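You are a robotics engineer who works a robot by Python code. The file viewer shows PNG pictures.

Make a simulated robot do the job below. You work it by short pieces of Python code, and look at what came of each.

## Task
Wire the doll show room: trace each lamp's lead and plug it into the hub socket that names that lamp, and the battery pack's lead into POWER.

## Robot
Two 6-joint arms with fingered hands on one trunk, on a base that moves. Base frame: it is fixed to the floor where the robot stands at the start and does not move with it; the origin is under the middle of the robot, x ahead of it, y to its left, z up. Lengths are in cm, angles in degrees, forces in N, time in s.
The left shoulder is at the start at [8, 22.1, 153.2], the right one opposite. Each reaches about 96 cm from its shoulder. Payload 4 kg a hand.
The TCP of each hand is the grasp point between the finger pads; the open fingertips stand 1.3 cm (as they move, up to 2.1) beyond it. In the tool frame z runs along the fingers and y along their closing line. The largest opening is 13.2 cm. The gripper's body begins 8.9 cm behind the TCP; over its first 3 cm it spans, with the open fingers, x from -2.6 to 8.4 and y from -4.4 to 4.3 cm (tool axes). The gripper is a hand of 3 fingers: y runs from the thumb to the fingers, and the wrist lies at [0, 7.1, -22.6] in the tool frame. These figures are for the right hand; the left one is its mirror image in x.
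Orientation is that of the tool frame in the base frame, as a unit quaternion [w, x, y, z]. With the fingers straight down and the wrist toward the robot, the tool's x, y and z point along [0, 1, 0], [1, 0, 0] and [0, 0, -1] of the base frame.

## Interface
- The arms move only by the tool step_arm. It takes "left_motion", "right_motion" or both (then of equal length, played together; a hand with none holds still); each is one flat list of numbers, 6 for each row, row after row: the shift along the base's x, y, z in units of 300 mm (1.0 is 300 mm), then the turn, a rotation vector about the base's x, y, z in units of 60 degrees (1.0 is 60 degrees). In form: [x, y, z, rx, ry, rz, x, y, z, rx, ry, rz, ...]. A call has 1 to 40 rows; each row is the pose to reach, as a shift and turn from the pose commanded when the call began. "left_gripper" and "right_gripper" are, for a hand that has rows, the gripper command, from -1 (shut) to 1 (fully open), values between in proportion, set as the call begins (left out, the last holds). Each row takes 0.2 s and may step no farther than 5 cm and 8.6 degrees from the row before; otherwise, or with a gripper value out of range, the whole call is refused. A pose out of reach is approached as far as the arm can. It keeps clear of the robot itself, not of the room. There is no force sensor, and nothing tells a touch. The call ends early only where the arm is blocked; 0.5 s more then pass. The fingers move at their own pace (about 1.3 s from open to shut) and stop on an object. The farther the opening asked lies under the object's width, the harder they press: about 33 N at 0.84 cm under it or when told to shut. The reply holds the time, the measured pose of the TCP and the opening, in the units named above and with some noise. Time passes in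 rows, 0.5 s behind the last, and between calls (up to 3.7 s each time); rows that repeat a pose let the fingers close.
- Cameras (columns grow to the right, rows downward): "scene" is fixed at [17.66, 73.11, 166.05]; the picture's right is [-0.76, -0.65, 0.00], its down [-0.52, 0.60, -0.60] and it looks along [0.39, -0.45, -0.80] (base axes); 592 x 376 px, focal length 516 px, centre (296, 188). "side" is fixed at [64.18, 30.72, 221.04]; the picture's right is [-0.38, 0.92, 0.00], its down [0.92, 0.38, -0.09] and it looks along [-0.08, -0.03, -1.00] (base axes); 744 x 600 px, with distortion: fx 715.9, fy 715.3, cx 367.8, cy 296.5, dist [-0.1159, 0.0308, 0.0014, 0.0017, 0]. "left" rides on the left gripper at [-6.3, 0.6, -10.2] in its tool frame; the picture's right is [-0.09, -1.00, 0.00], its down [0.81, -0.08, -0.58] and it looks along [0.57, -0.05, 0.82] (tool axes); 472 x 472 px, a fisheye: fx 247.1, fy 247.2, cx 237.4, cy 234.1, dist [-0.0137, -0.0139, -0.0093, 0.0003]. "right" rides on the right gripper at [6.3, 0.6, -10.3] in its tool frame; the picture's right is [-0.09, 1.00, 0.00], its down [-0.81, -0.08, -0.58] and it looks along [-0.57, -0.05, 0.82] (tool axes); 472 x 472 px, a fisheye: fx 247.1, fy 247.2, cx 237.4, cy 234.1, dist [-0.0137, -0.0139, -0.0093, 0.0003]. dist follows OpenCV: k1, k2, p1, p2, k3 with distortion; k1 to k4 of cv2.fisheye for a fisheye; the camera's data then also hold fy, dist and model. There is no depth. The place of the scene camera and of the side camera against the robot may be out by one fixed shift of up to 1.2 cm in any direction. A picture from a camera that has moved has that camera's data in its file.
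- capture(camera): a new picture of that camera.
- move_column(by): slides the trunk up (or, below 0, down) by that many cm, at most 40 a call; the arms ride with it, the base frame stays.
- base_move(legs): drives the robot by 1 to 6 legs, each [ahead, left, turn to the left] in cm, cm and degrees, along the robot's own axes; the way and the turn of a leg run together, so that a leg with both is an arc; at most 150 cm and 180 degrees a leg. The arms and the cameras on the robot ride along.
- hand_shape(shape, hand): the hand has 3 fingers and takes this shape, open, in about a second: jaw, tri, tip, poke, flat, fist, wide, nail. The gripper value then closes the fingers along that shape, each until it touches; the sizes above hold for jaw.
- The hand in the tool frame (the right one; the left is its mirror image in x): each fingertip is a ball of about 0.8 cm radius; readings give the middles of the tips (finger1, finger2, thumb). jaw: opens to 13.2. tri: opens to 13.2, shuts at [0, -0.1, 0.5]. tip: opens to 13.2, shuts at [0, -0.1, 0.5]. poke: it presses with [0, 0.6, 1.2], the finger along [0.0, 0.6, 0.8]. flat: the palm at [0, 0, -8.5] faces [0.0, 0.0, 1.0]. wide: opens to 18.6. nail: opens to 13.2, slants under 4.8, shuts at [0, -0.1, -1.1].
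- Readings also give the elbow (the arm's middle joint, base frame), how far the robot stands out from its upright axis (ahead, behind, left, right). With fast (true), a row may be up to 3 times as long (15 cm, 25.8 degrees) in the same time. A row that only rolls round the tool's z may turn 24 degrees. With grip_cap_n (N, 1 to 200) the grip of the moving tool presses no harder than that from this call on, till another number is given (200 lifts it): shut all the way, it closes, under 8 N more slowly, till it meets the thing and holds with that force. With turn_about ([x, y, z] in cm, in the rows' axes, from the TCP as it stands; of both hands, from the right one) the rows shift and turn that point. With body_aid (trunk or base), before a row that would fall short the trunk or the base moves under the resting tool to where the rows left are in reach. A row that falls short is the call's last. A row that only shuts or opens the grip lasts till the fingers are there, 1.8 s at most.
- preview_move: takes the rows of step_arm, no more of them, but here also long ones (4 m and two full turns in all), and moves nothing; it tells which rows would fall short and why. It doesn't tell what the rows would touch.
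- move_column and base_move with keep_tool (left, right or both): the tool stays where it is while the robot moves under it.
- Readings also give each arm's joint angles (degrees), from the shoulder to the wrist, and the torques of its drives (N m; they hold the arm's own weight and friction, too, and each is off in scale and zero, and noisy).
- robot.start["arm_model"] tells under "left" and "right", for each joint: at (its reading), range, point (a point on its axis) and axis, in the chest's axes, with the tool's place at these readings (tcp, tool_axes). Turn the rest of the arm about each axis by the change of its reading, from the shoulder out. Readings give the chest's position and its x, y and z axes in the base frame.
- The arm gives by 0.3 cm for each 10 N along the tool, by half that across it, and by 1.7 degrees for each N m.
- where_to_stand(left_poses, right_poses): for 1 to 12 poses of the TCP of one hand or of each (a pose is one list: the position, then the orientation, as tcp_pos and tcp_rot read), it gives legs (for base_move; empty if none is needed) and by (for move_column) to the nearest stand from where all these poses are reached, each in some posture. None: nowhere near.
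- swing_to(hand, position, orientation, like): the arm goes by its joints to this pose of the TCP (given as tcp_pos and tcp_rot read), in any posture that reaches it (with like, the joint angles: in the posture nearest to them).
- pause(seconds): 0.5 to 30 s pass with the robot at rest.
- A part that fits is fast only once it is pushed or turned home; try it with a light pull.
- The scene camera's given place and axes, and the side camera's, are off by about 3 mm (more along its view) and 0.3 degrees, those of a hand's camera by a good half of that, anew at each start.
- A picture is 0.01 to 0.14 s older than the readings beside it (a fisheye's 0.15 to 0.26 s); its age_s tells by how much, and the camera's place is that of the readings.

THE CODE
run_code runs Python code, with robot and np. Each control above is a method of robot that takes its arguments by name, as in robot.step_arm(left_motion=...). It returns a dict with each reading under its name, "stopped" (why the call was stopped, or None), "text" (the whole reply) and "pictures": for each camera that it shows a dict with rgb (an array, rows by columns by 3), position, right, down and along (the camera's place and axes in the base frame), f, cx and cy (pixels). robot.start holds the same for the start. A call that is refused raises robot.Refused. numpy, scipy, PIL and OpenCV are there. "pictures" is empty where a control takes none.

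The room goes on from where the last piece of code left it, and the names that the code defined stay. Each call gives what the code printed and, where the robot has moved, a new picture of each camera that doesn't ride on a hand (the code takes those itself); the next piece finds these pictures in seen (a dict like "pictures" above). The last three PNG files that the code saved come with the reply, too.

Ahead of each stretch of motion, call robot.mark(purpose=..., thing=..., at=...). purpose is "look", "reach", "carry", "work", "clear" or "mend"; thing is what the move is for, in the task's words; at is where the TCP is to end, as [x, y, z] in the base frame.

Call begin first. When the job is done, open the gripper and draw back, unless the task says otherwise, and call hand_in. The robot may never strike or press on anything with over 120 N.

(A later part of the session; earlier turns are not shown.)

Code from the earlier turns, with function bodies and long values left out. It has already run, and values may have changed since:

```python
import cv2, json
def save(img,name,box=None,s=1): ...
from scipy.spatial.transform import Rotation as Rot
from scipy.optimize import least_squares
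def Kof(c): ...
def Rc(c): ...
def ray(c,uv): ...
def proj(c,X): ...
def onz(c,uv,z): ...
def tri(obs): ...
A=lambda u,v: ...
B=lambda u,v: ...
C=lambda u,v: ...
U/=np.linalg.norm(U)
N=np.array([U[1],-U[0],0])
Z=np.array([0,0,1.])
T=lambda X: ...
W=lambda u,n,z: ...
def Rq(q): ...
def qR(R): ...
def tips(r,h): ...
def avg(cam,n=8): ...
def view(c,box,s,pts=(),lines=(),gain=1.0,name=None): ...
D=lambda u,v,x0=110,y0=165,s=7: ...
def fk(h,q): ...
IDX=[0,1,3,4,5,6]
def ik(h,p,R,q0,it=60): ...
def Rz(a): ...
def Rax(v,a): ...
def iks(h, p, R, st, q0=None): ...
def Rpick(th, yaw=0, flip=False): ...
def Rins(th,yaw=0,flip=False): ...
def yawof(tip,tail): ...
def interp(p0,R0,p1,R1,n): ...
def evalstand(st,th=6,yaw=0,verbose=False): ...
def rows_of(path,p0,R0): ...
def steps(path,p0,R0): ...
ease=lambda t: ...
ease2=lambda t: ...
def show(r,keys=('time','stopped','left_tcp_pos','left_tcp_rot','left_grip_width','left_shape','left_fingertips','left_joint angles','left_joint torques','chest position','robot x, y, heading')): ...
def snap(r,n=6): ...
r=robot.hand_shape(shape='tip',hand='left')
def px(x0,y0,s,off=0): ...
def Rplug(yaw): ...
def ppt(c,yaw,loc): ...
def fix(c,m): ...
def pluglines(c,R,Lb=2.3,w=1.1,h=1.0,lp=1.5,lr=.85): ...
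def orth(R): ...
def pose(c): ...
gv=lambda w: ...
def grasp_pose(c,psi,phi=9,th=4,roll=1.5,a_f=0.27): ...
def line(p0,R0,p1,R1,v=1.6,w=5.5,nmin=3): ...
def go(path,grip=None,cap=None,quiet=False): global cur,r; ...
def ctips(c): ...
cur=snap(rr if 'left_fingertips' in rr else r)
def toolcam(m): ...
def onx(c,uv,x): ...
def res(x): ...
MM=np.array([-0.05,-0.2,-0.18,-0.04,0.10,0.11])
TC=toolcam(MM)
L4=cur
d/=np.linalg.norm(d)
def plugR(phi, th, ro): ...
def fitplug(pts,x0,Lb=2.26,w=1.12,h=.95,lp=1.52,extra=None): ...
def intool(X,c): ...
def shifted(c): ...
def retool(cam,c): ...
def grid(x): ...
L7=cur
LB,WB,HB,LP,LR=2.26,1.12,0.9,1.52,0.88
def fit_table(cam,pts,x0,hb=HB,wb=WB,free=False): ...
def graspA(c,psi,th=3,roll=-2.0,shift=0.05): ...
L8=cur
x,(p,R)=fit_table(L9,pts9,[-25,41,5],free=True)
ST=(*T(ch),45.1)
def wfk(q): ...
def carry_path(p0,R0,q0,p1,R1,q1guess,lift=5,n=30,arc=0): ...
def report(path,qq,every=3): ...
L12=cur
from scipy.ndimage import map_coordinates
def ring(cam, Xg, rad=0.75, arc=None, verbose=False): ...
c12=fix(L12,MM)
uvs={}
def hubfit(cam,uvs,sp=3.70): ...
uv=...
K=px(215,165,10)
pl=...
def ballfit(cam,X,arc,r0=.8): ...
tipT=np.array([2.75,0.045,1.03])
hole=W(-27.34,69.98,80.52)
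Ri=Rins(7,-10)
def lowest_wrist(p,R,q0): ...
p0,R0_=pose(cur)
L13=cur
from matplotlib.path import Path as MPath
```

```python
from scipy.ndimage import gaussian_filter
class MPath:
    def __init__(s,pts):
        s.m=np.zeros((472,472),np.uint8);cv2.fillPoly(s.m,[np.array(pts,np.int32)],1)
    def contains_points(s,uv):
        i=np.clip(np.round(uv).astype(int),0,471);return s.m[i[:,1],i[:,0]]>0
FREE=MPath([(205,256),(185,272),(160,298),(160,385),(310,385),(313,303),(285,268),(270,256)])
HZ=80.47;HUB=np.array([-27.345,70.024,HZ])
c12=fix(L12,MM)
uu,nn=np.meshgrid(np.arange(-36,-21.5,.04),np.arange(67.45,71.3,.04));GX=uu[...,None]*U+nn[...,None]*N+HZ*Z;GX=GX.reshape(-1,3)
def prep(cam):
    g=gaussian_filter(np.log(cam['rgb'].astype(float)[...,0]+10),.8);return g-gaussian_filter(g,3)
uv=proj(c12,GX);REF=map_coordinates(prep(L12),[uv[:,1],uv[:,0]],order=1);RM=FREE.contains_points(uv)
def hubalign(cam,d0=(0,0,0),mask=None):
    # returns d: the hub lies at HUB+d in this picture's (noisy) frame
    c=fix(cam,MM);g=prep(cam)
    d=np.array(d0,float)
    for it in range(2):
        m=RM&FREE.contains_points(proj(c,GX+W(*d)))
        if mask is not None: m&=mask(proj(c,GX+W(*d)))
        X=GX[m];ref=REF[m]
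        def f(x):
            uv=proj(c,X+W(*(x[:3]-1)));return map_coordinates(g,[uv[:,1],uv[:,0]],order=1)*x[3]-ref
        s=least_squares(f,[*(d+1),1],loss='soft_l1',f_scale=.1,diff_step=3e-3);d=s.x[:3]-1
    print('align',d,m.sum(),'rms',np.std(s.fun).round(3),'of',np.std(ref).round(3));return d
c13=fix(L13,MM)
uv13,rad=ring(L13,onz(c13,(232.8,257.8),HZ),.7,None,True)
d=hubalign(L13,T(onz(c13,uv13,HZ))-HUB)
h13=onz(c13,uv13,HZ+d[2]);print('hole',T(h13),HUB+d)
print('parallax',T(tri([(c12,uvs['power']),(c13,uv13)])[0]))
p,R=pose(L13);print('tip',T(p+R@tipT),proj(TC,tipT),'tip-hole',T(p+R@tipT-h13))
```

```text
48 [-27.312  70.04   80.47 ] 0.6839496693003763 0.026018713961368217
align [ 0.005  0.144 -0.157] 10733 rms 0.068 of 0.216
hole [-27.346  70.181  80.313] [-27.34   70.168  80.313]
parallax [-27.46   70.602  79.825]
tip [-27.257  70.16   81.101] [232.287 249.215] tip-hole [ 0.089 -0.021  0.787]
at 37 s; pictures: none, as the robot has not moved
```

```python
def rel(du,dn,dz,n=3,hold=0,**kw):
    p0,R0_=pose(cur);d=W(du,dn,dz)
    return go([(p0+d*ease2(t),R0_) for t in np.linspace(0,1,n+1)[1:]]+[(p0+d,R0_)]*hold,**kw)
def where(cam,k='power',d0=None,tip=None,mask=None):
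    idx={'mirror':-2,'floor':-1,'power':0,'ceil':1}
    d=hubalign(cam,(0,0,0) if d0 is None else d0,mask);p,R=pose(cam);h=W(*(HUB+d))+U*3.70*idx[k]
    e=T(p+R@(tipT if tip is None else tip)-h);print('tip-hole',e,'tip px',proj(TC,tipT if tip is None else tip),'hole px',proj(fix(cam,MM),h));return e,d
rel(-0.089,0.02,-0.66,hold=1)
L14=cur;e,d=where(cur,d0=(0,0.05,-.05))
view(cur,(205,215,265,275),16,gain=1.3,name='a.png')
```

```text
t 38.3 stopped None tcp [-27.216  69.529  83.386] err [0.067 0.041 0.092] rot err [0.035 0.022 0.055] read [-27.298  69.386  83.45 ]
 w 0.84 [[-1.15, 1.12, 0.51], [1.15, 1.21, 0.56], [0.02, -1.21, 0.3]] q [-14.5, -5.7, 0.0, 78.8, 116.1, -24.2, -26.1] tq [-0.96, 7.6, 0.13, 6.69, 0.29, -0.42, -0.18] chest z 137.15
align [ 0.067  0.263 -0.11 ] 7494 rms 0.084 of 0.231
tip-hole [ 0.001 -0.065  0.172] tip px [232.287 249.215] hole px [231.929 250.478]
at 38 s; pictures: scene, side, a.png
```

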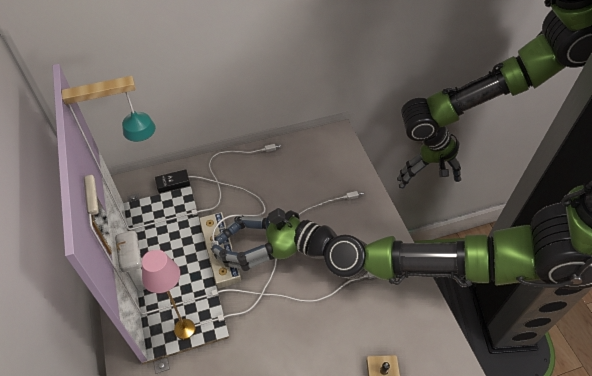

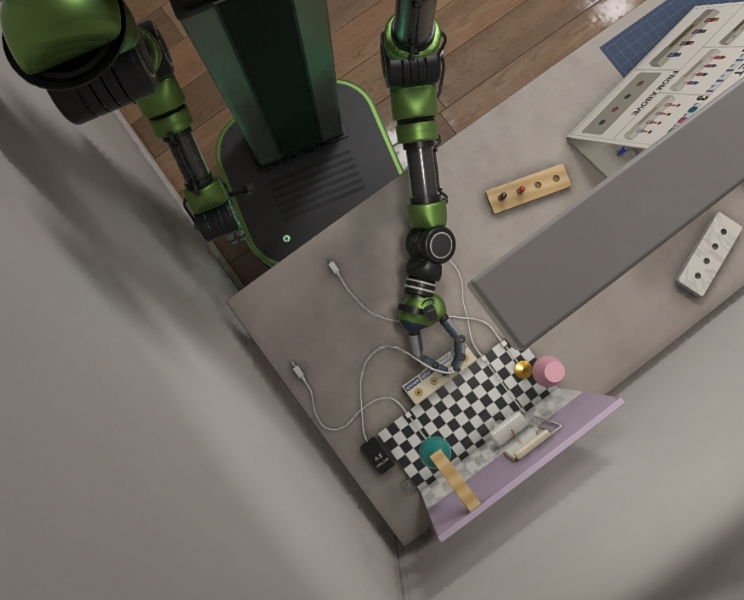

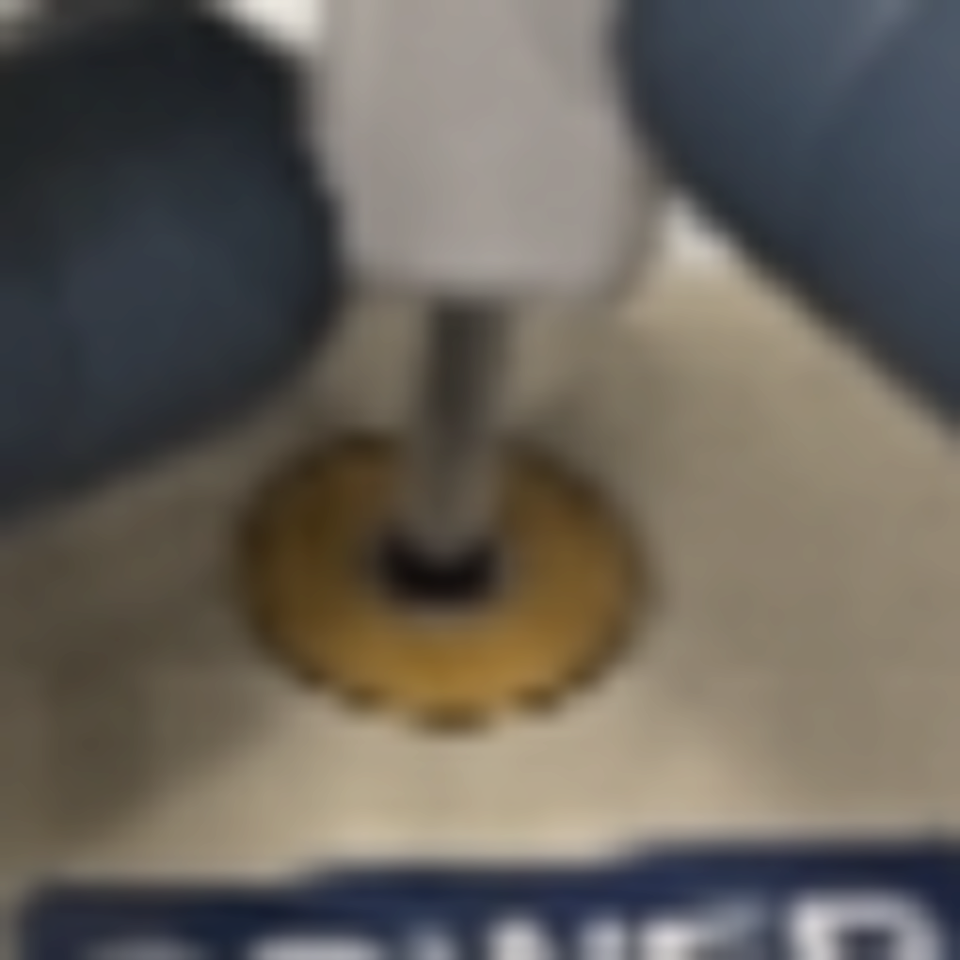

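```python
robot.mark(purpose='work',thing="battery pack's plug into the POWER socket",at=[float(v) for v in pose(cur)[0]-Z*1.0])
rel(0,0.05,-0.5,n=4,hold=1)
L15=cur;e,d=where(cur,d0=d)
save(np.hstack([view(c,(205,165,265,275),10,gain=1.4) for c in (L14,L15)]),'a.png')
```

```text
t 40.1 stopped None tcp [-27.356  69.445  82.806] err [-0.14  -0.133 -0.079] rot err [ 0.032 -0.145 -0.069] read [-27.256  69.512  82.85 ]
 w 0.8 [[-1.15, 1.12, 0.51], [1.15, 1.21, 0.56], [0.02, -1.21, 0.3]] q [-14.5, -5.2, 0.0, 77.3, 118.0, -24.7, -28.3] tq [-1.21, 6.61, -0.03, 5.57, 0.25, -0.62, -0.02] chest z 137.15
align [-0.003  0.094 -0.121] 5451 rms 0.097 of 0.251
tip-hole [-0.075  0.025 -0.395] tip px [232.287 249.215] hole px [231.569 244.737]
at 40 s; pictures: scene, side, a.png
```

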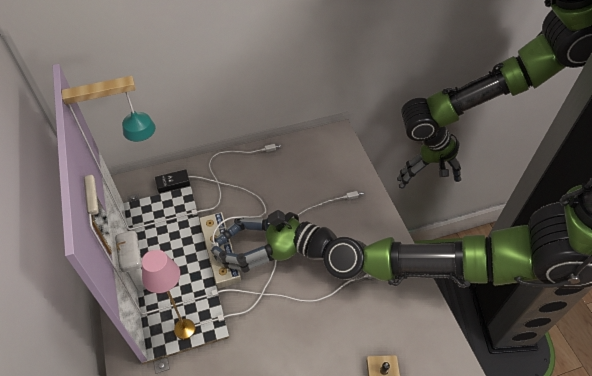

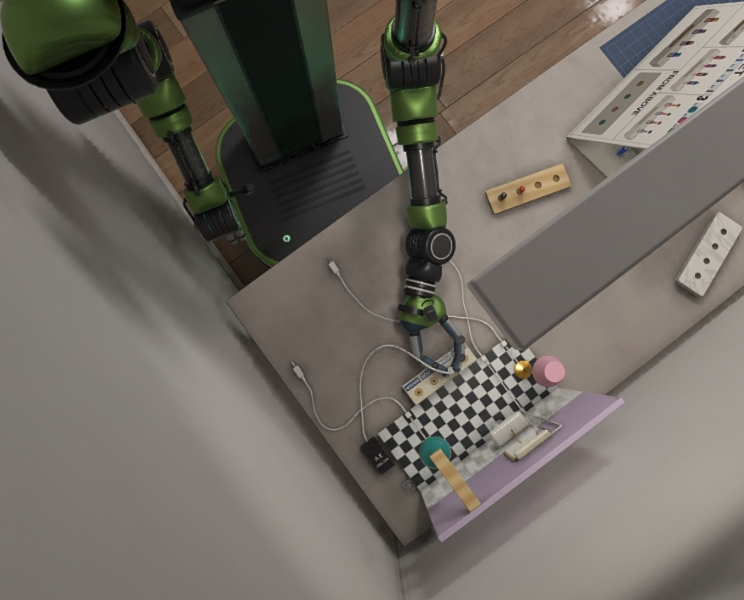

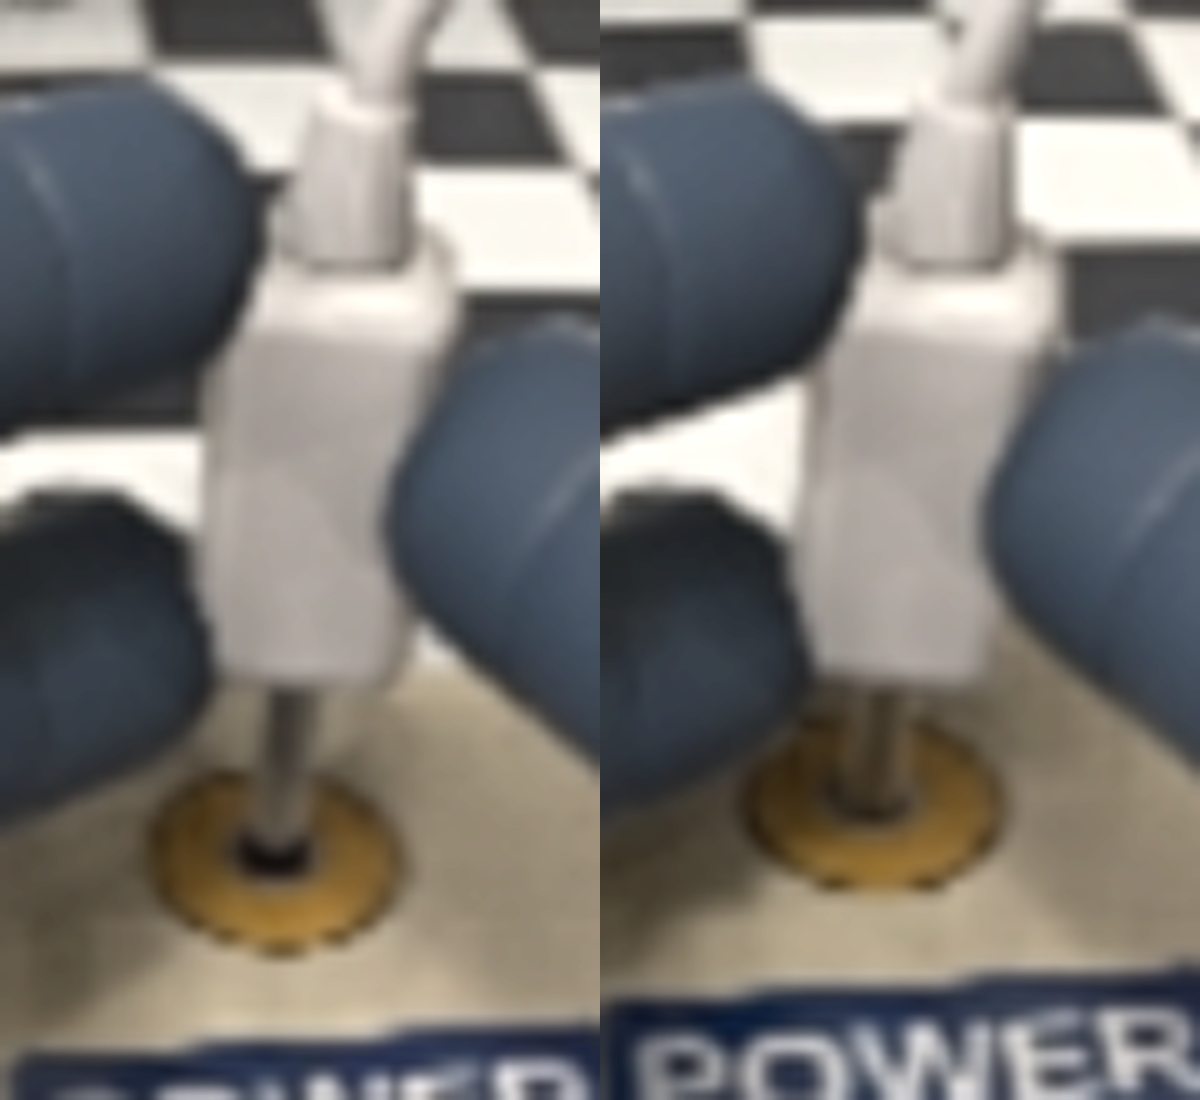

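```python
rel(0.03,0,-0.5,n=4,hold=1)
L16=cur;e,d=where(cur,d0=d)
save(np.hstack([view(c,(205,165,265,275),10,gain=1.4) for c in (L15,L16)]),'a.png')
```

```text
t 41.1 stopped None tcp [-27.322  69.585  82.418] err [0.004 0.14  0.112] rot err [-0.017  0.055 -0.002] read [-27.245  69.435  82.34 ]
 w 0.8 [[-1.15, 1.12, 0.51], [1.15, 1.21, 0.56], [0.02, -1.21, 0.3]] q [-14.4, -5.0, 0.0, 76.2, 119.5, -25.3, -30.1] tq [0.11, 5.31, 0.14, 4.42, 0.17, -0.12, 0.23] chest z 137.15
align [ 0.032  0.262 -0.033] 3588 rms 0.1 of 0.267
tip-hole [-0.074 -0.005 -0.872] tip px [232.287 249.215] hole px [232.118 238.241]
at 41 s; pictures: scene, side, a.png
```

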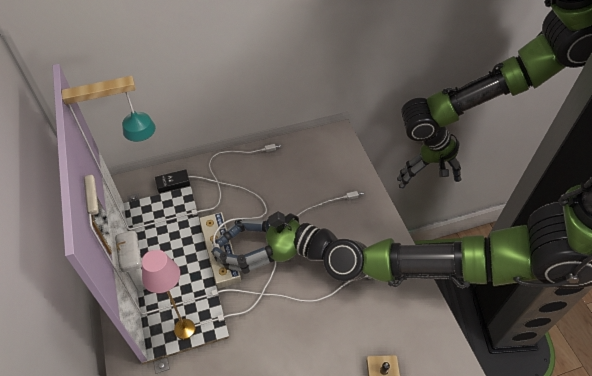

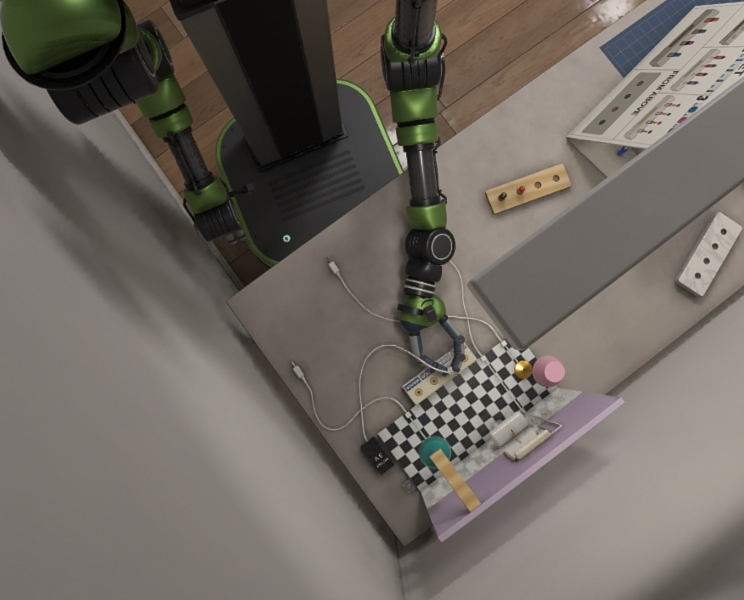

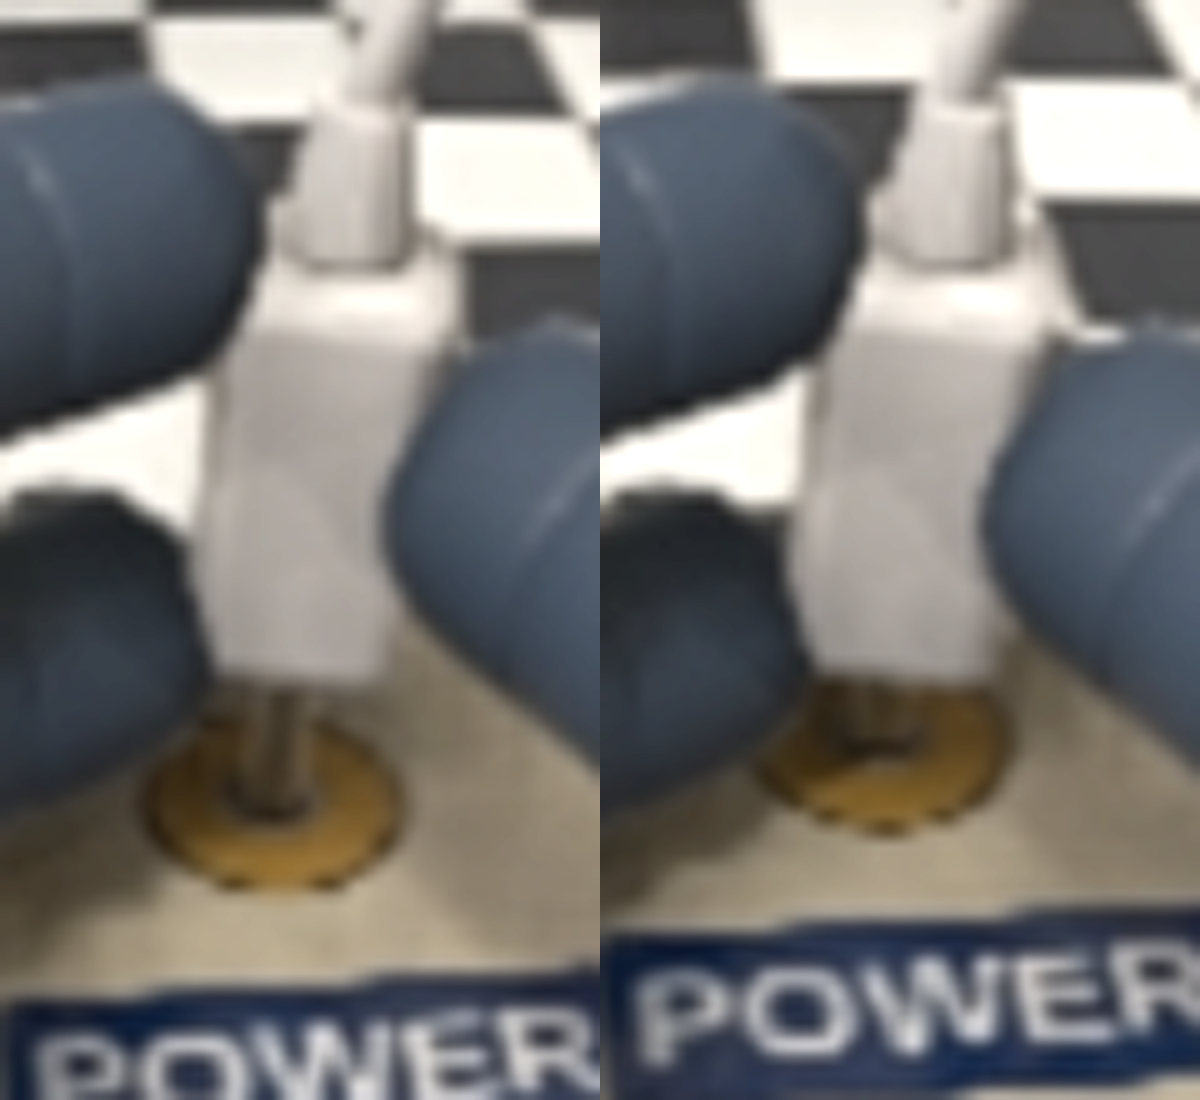

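```python
def regrip_pose(hole,gap,yaw,phi=9,th=4,a_f=0.25,dz=0.0):
    Rp=Rz(yaw)@np.array([-Z,U,-N]).T       # plug axes: pin, lateral, toward the hand
    R=Rp@plugR(phi,th,0).T
    c=hole+Z*(gap+LB/2)
    Y=(2.55-1.18*np.sin(np.radians(phi)))/np.cos(np.radians(phi))
    tp=np.array([[-1.18,Y/2,.53],[1.18,Y/2,.53],[0,-Y/2,.35]])@R.T
    a,l,w=Rp.T
    p=c+a*(a_f-tp[1]@a)-l*((tp[1]+tp[2])@l/2)+w*(dz-(tp[0]+tp[1]+2*tp[2])@w/4)
    return p,R,(tp+p-c)@Rp
h16=W(*(HUB+d))
p1,R1,tp=regrip_pose(h16,0.68,-10,dz=0.05);print(tp,np.linalg.det(R1))
p0,R0_=pose(cur);print(T(p1-p0),np.degrees(Rot.from_matrix(R1@R0_.T).magnitude()),lowest_wrist(p1-Z*.7,R1,r['left_joint angles']))
go([(p0,R0_)]*2+line(p0,R0_,p1,R1,v=0.4,w=3),grip=gv(1.9))
L17=cur;e,d=where(cur,d0=d)
view(cur,(190,165,290,285),8,gain=1.4,name='a.png')
```

```text
[[-2.075  0.906 -0.134]
 [ 0.25   1.275  0.028]
 [-0.551 -1.275  0.153]] 1.0000000000000002
[0.003 0.204 0.592] 9.170174478429535 (array([-16.083,  49.986,  79.353]), array([-14.,  -4.,  76., 112., -23., -31.]))
t 43.5 stopped None tcp [-27.376  69.751  82.752] err [-0.057 -0.038 -0.258] rot err [-0.078  0.039  0.233] read [-27.248  69.624  82.74 ]
 w 1.95 [[-1.24, 1.71, 0.51], [1.23, 1.82, 0.56], [0.0, -1.76, 0.43]] q [-14.5, -5.0, 0.0, 77.1, 111.2, -22.7, -30.5] tq [-0.21, 7.89, 0.12, 6.62, 0.1, -0.49, -0.08] chest z 137.15
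align [-0.093  0.235 -0.129] 6761 rms 0.087 of 0.237
tip-hole [ 0.387  0.395 -0.364] tip px [232.287 249.215] hole px [239.726 247.93 ]
at 44 s; pictures: scene, side, a.png
```

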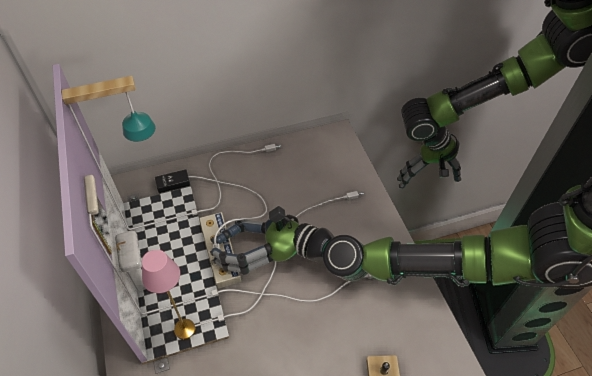

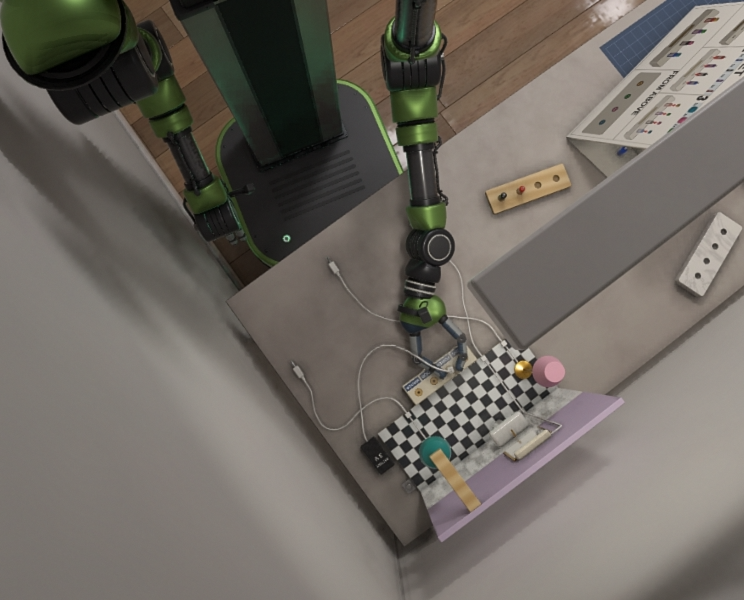

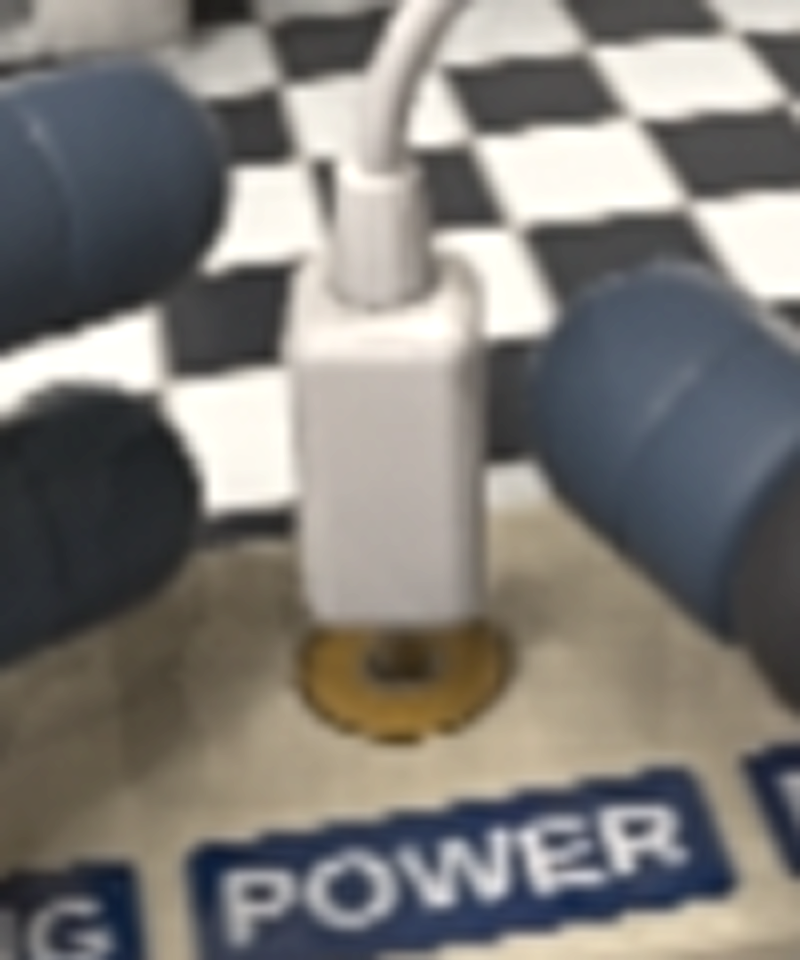

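```python
def standfit(cam,h,pts,yaw0,box=None,name=None):
    c=fix(cam,MM)
    def pr(x):
        Rp=Rax(U,x[2])@Rax(N,x[3])@Rz(x[1])@np.array([-Z,U,-N]).T
        return h-Rp[:,0]*(x[0]+LB/2),Rp
    def f(x):
        p,R=pr(x);return np.r_[np.concatenate([proj(c,p+R@np.array(l))-uv for l,uv in pts]),x[2]/3*.5,x[3]/3*.5,(x[1]-yaw0)/10*.5]
    s=least_squares(f,[.5,yaw0,0,0]);p,R=pr(s.x);print('gap,yaw,tiltU,tiltN',s.x,s.fun.round(1))
    print('tips in plug axes',(ctips(cam)-p)@R)
    if name: view(c,box,8,lines=pluglines(p,R,LB,WB,HB,lp=max(s.x[0],0)),gain=1.3,name=name)
    return s.x,p,R
K=px(190,165,8);h17=W(*(HUB+d))
x,p,R=standfit(L17,h17,[((LB/2,0,HB/2),K(393,628)),((-LB/2,0,HB/2),K(375,362)),((-LB/2-LR,0,0),K(380,165))],-10,(190,165,290,285),'a.png')
```

```text
gap,yaw,tiltU,tiltN [  0.842 -15.537  -3.666   0.744] [-0.2 -0.2  0.3 -1.7 -0.2  1.7 -0.6  0.1 -0.3]
tips in plug axes [[-1.842  1.587 -0.18 ]
 [ 0.577  1.995  0.133]
 [-0.178 -1.702 -0.199]]
at 44 s; pictures: a.png
```

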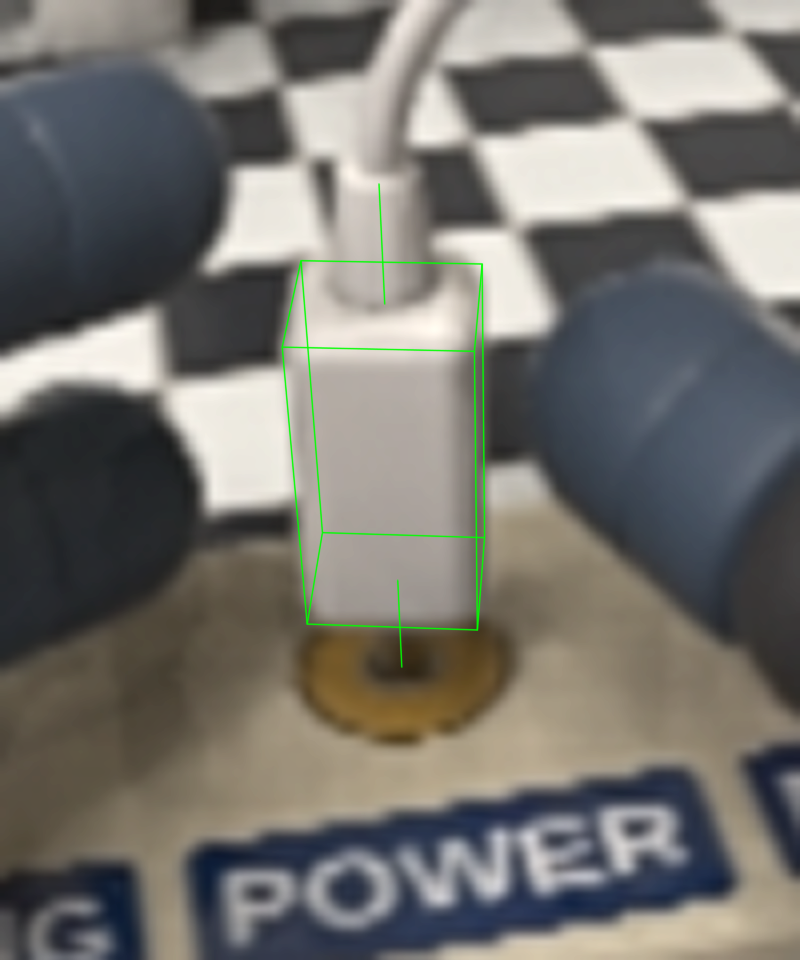

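```python
rel(-0.12,0,0.38,n=2)
p0,R0_=pose(cur)
go([(p0,R0_)]*4,grip=-1,cap=12)
L18=cur
rel(0,0,-0.85,n=5,hold=1)
L19=cur;e,d=where(cur,d0=d)
save(np.hstack([view(c,(195,165,285,285),7,gain=1.4) for c in (L18,L19)]),'a.png')
```

```text
t 44.5 stopped None tcp [-27.456  69.79   83.252] err [0.04  0.039 0.12 ] rot err [-0.025  0.06  -0.043] read [-27.479  69.588  83.18 ]
 w 1.95 [[-1.24, 1.71, 0.51], [1.23, 1.82, 0.56], [0.0, -1.76, 0.43]] q [-14.7, -5.2, 0.0, 78.0, 109.7, -22.3, -28.8] tq [-0.55, 7.24, -0.06, 7.36, 0.21, -0.35, -0.11] chest z 137.15
t 46.3 stopped None tcp [-27.491  69.797  83.279] err [-0.035  0.007  0.026] rot err [-0.024 -0.089 -0.01 ] read [-27.519  69.6    83.21 ]
 w 0.51 [[-1.22, 0.66, 0.63], [1.2, 1.0, 0.39], [0.01, -1.3, 0.41]] q [-14.7, -5.2, 0.0, 78.0, 109.9, -22.4, -28.9] tq [-0.44, 7.02, 0.14, 6.42, 0.23, -0.11, -0.07] chest z 137.15
t 47.8 stopped None tcp [-27.486  69.642  82.941] err [ 0.005 -0.154  0.513] rot err [ 0.425 -0.431 -0.186] read [-27.476  69.633  82.87 ]
 w 0.5 [[-1.22, 0.55, 0.48], [1.21, 1.09, 0.47], [0.01, -1.12, 0.33]] q [-14.7, -4.7, 0.0, 76.4, 113.0, -22.9, -32.4] tq [-0.14, 0.87, 0.17, 0.43, 0.32, 0.79, 0.99] chest z 137.31
align [ 0.02   0.173 -0.1  ] 7412 rms 0.09 of 0.23
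tip-hole [ 0.151  0.376 -0.197] tip px [232.287 249.215] hole px [235.749 250.523]
at 48 s; pictures: scene, side, a.png
```

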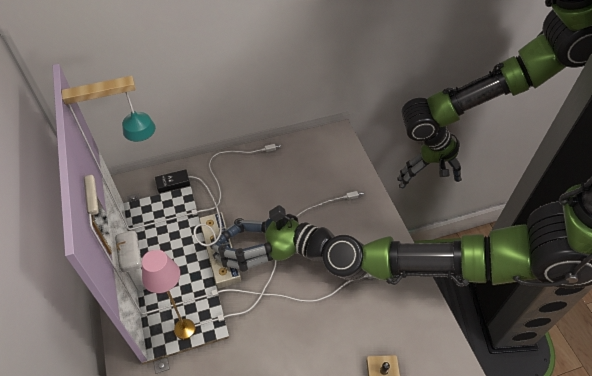

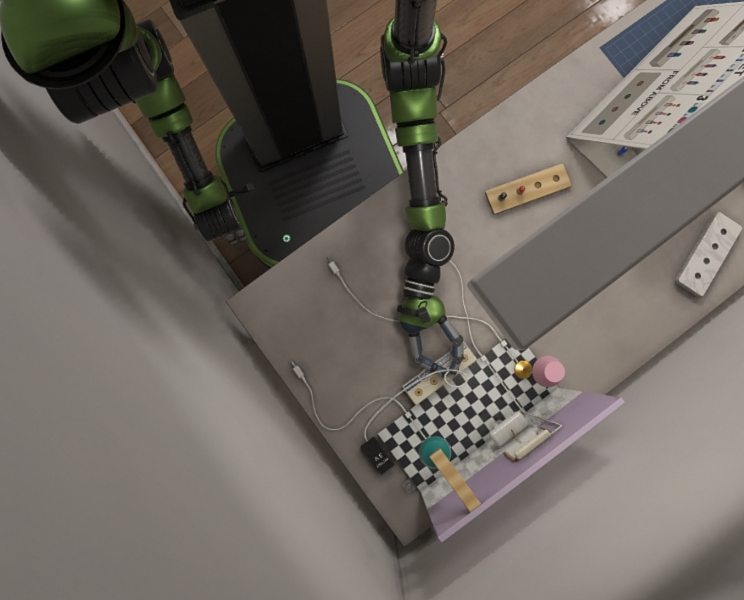

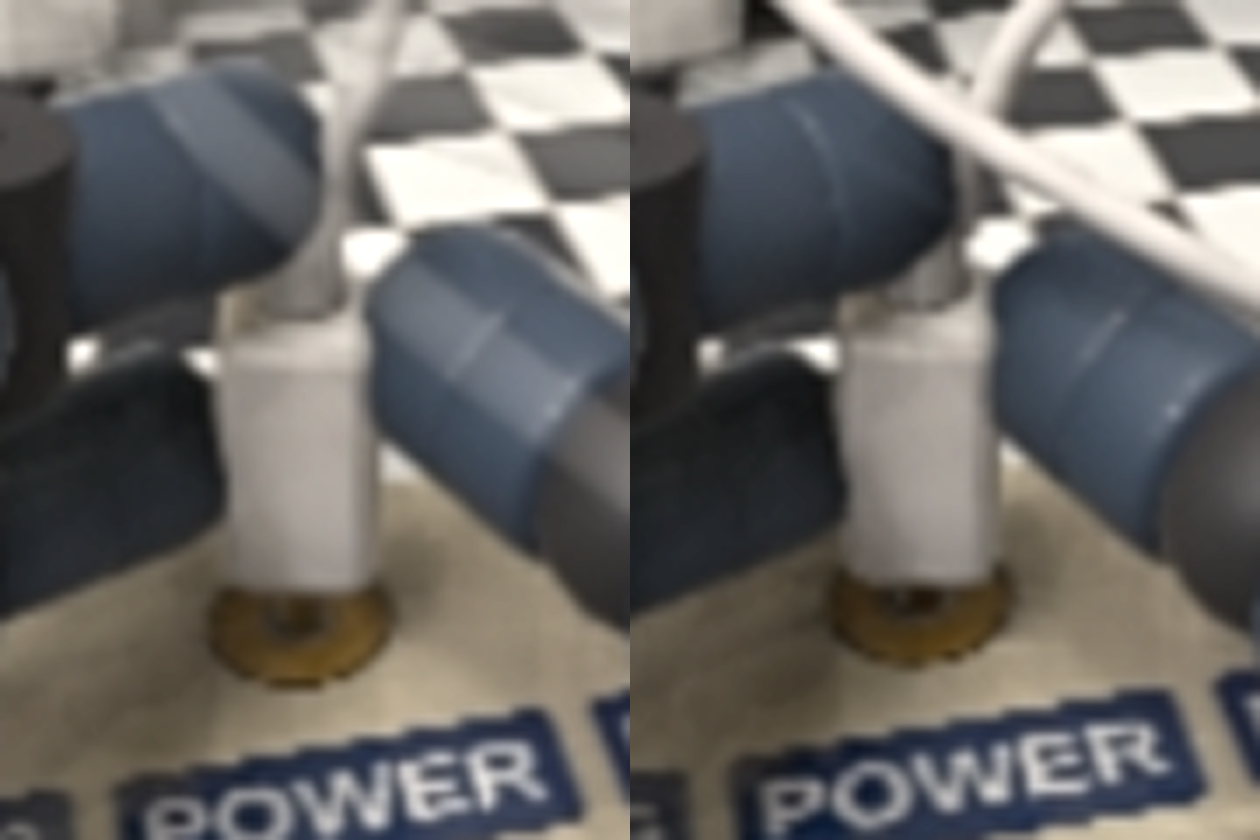

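```python
view(cur,(0,0,472,472),2,gain=1.2,name='a.png')
view(avg('scene'),(150,150,310,310),6,gain=1.4,name='b.png')
K=px(195,165,7,630);h19=W(*(HUB+d))
x,p,R=standfit(L19,h19,[((LB/2,0,HB/2),K(920,584)),((-LB/2,0,HB/2),K(914,368))],-15,(190,165,290,285),'c.png')
```

```text
gap,yaw,tiltU,tiltN [ 0.692 -7.524 -7.682  1.352] [-0.1  0.5 -0.1 -0.4 -1.3  0.2  0.4]
tips in plug axes [[-1.962  0.254 -0.539]
 [ 0.352  1.074 -0.128]
 [-0.613 -1.252 -0.051]]
at 48 s; pictures: a.png, b.png, c.png
```

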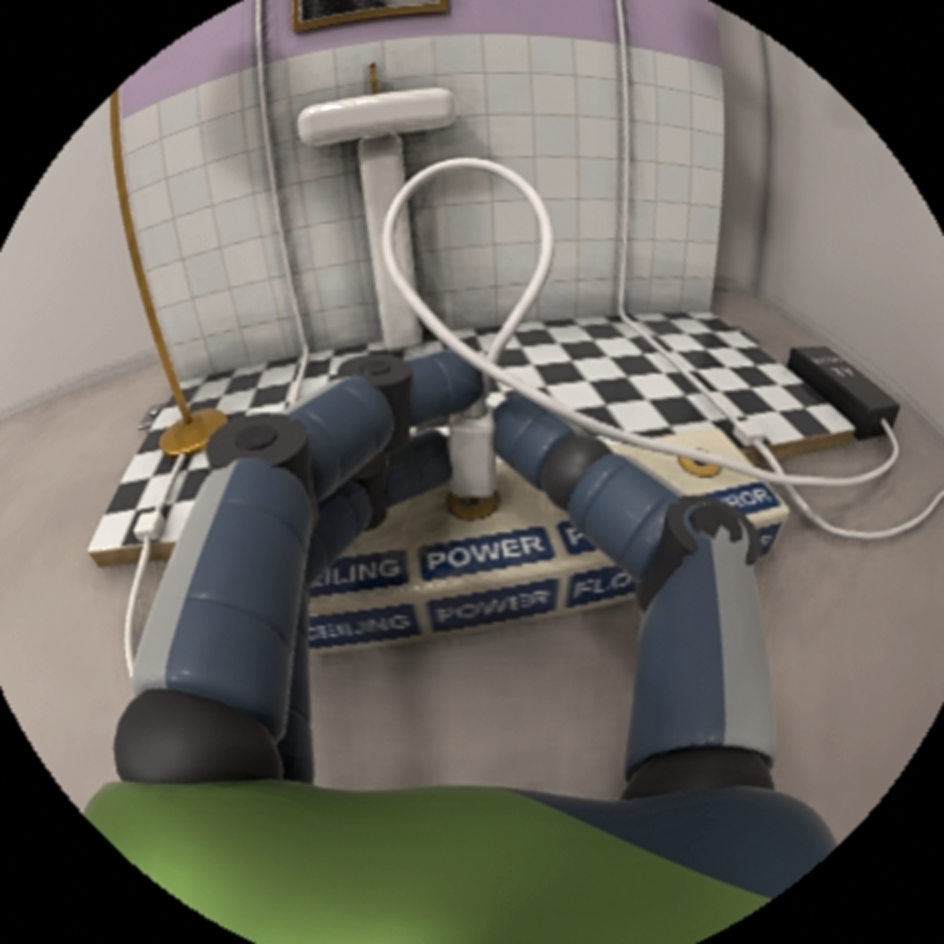

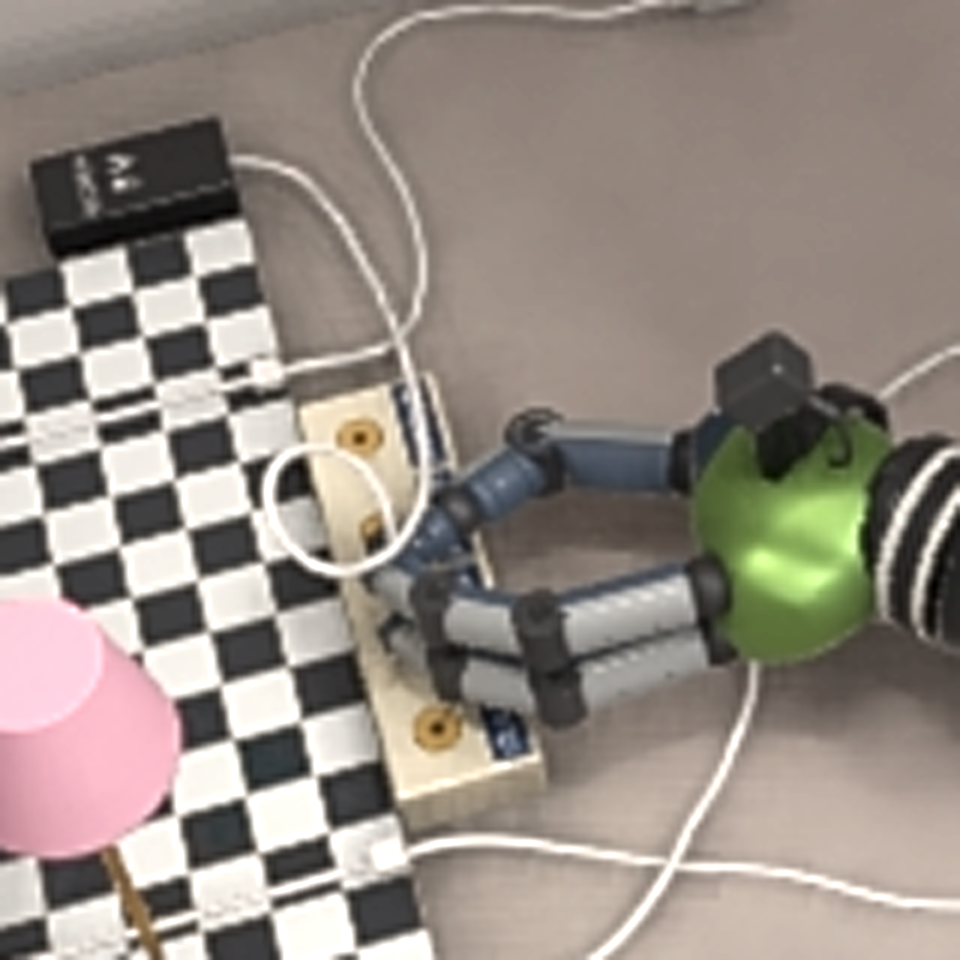

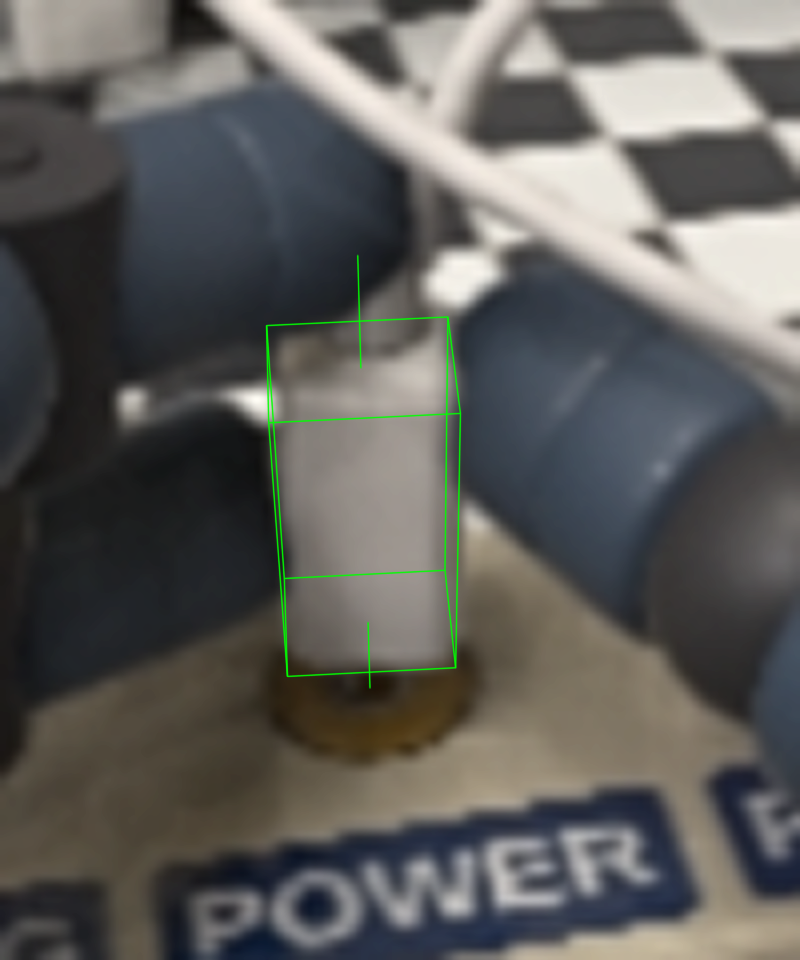

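```python
p0,R0_=pose(cur)
go([(p0,R0_)]*5,grip=-1,cap=4)
L20=cur;e,d=where(cur,d0=d)
save(np.hstack([view(c,(195,165,285,285),7,gain=1.4) for c in (L19,L20)]),'a.png')
```

```text
t 48.9 stopped None tcp [-27.463  69.704  82.781] err [ 0.023  0.062 -0.16 ] rot err [-0.127  0.125  0.017] read [-27.536  69.669  82.87 ]
 w 0.49 [[-1.24, 0.72, 0.55], [1.23, 1.2, 0.54], [0.01, -1.34, 0.34]] q [-14.7, -4.7, 0.0, 76.3, 113.1, -23.0, -32.6] tq [-0.13, 1.88, -0.04, 1.47, 0.28, 0.7, 0.77] chest z 137.3
align [ 0.044  0.224 -0.132] 6815 rms 0.095 of 0.235
tip-hole [ 0.152  0.379 -0.327] tip px [232.287 249.215] hole px [235.618 248.861]
at 49 s; pictures: scene, side, a.png
```

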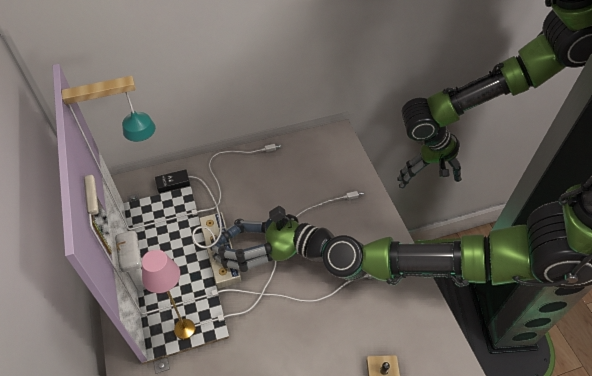

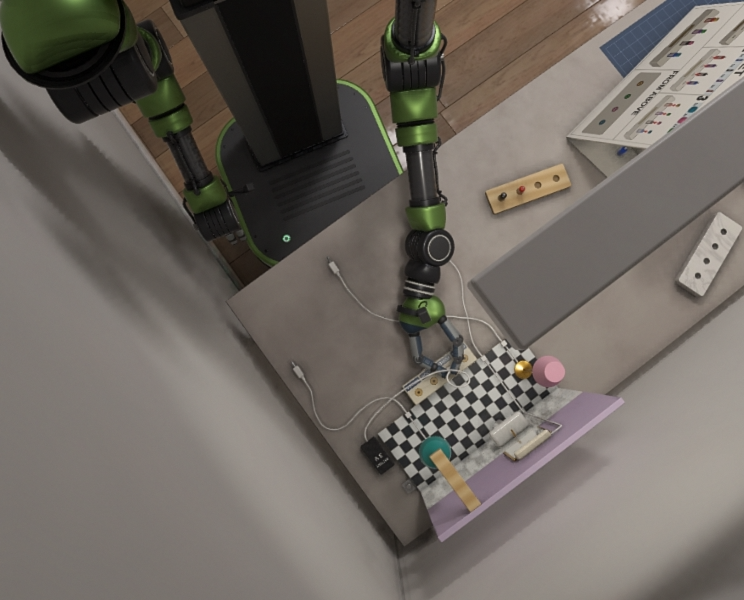

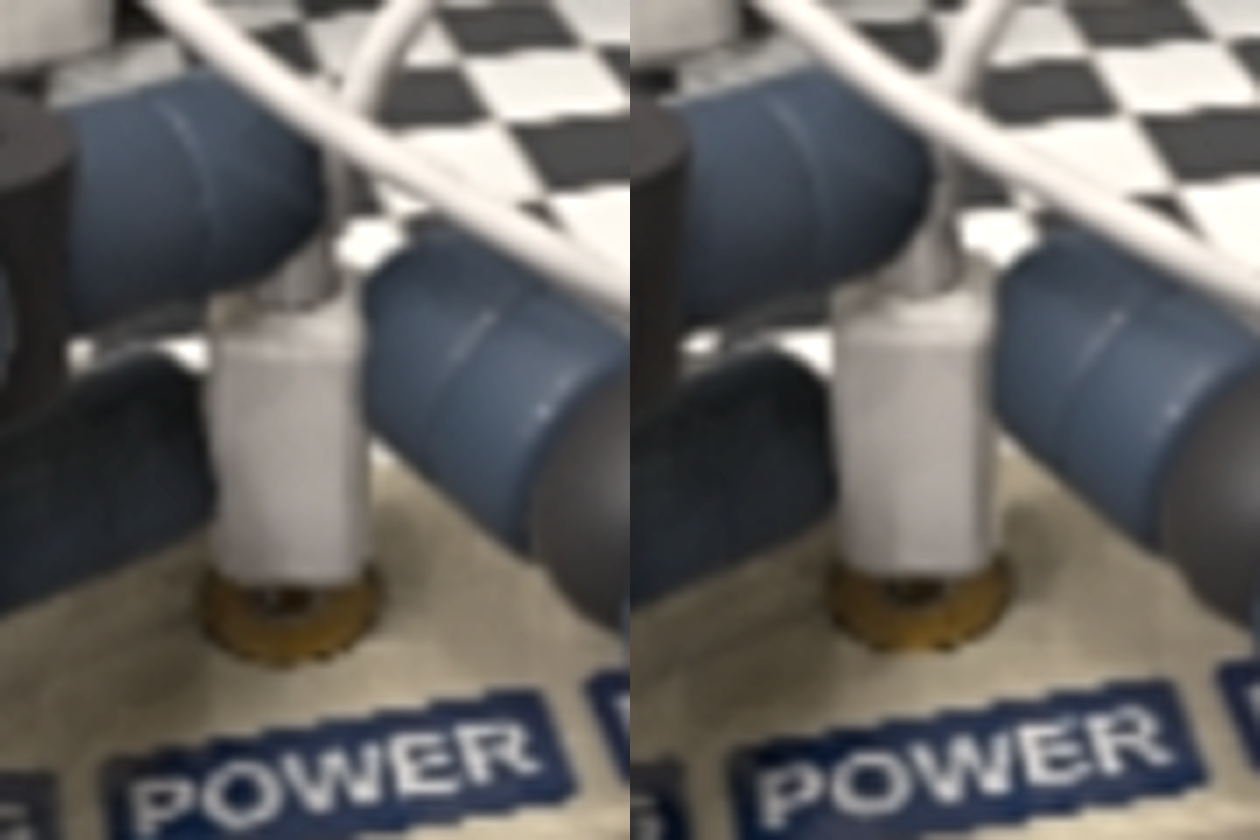

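```python
rel(0,0,-0.42,n=4,hold=1)
L21=cur;e,d=where(cur,d0=d)
save(np.hstack([view(c,(195,165,285,285),7,gain=1.4) for c in (L20,L21)]),'a.png')
```

```text
t 50.2 stopped None tcp [-27.382  69.697  82.395] err [ 0.081 -0.008  0.034] rot err [-0.045 -0.003  0.178] read [-27.479  69.588  82.44 ]
 w 0.51 [[-1.22, 0.78, 0.58], [1.23, 1.2, 0.54], [-0.01, -1.25, 0.46]] q [-14.8, -4.4, 0.0, 75.2, 114.8, -23.2, -34.3] tq [-1.0, 3.42, 0.2, 2.88, 0.29, 0.35, 0.53] chest z 137.35
align [ 0.063  0.161 -0.009] 4713 rms 0.104 of 0.255
tip-hole [ 0.215  0.432 -0.837] tip px [232.287 249.215] hole px [236.296 242.407]
at 50 s; pictures: scene, side, a.png
```

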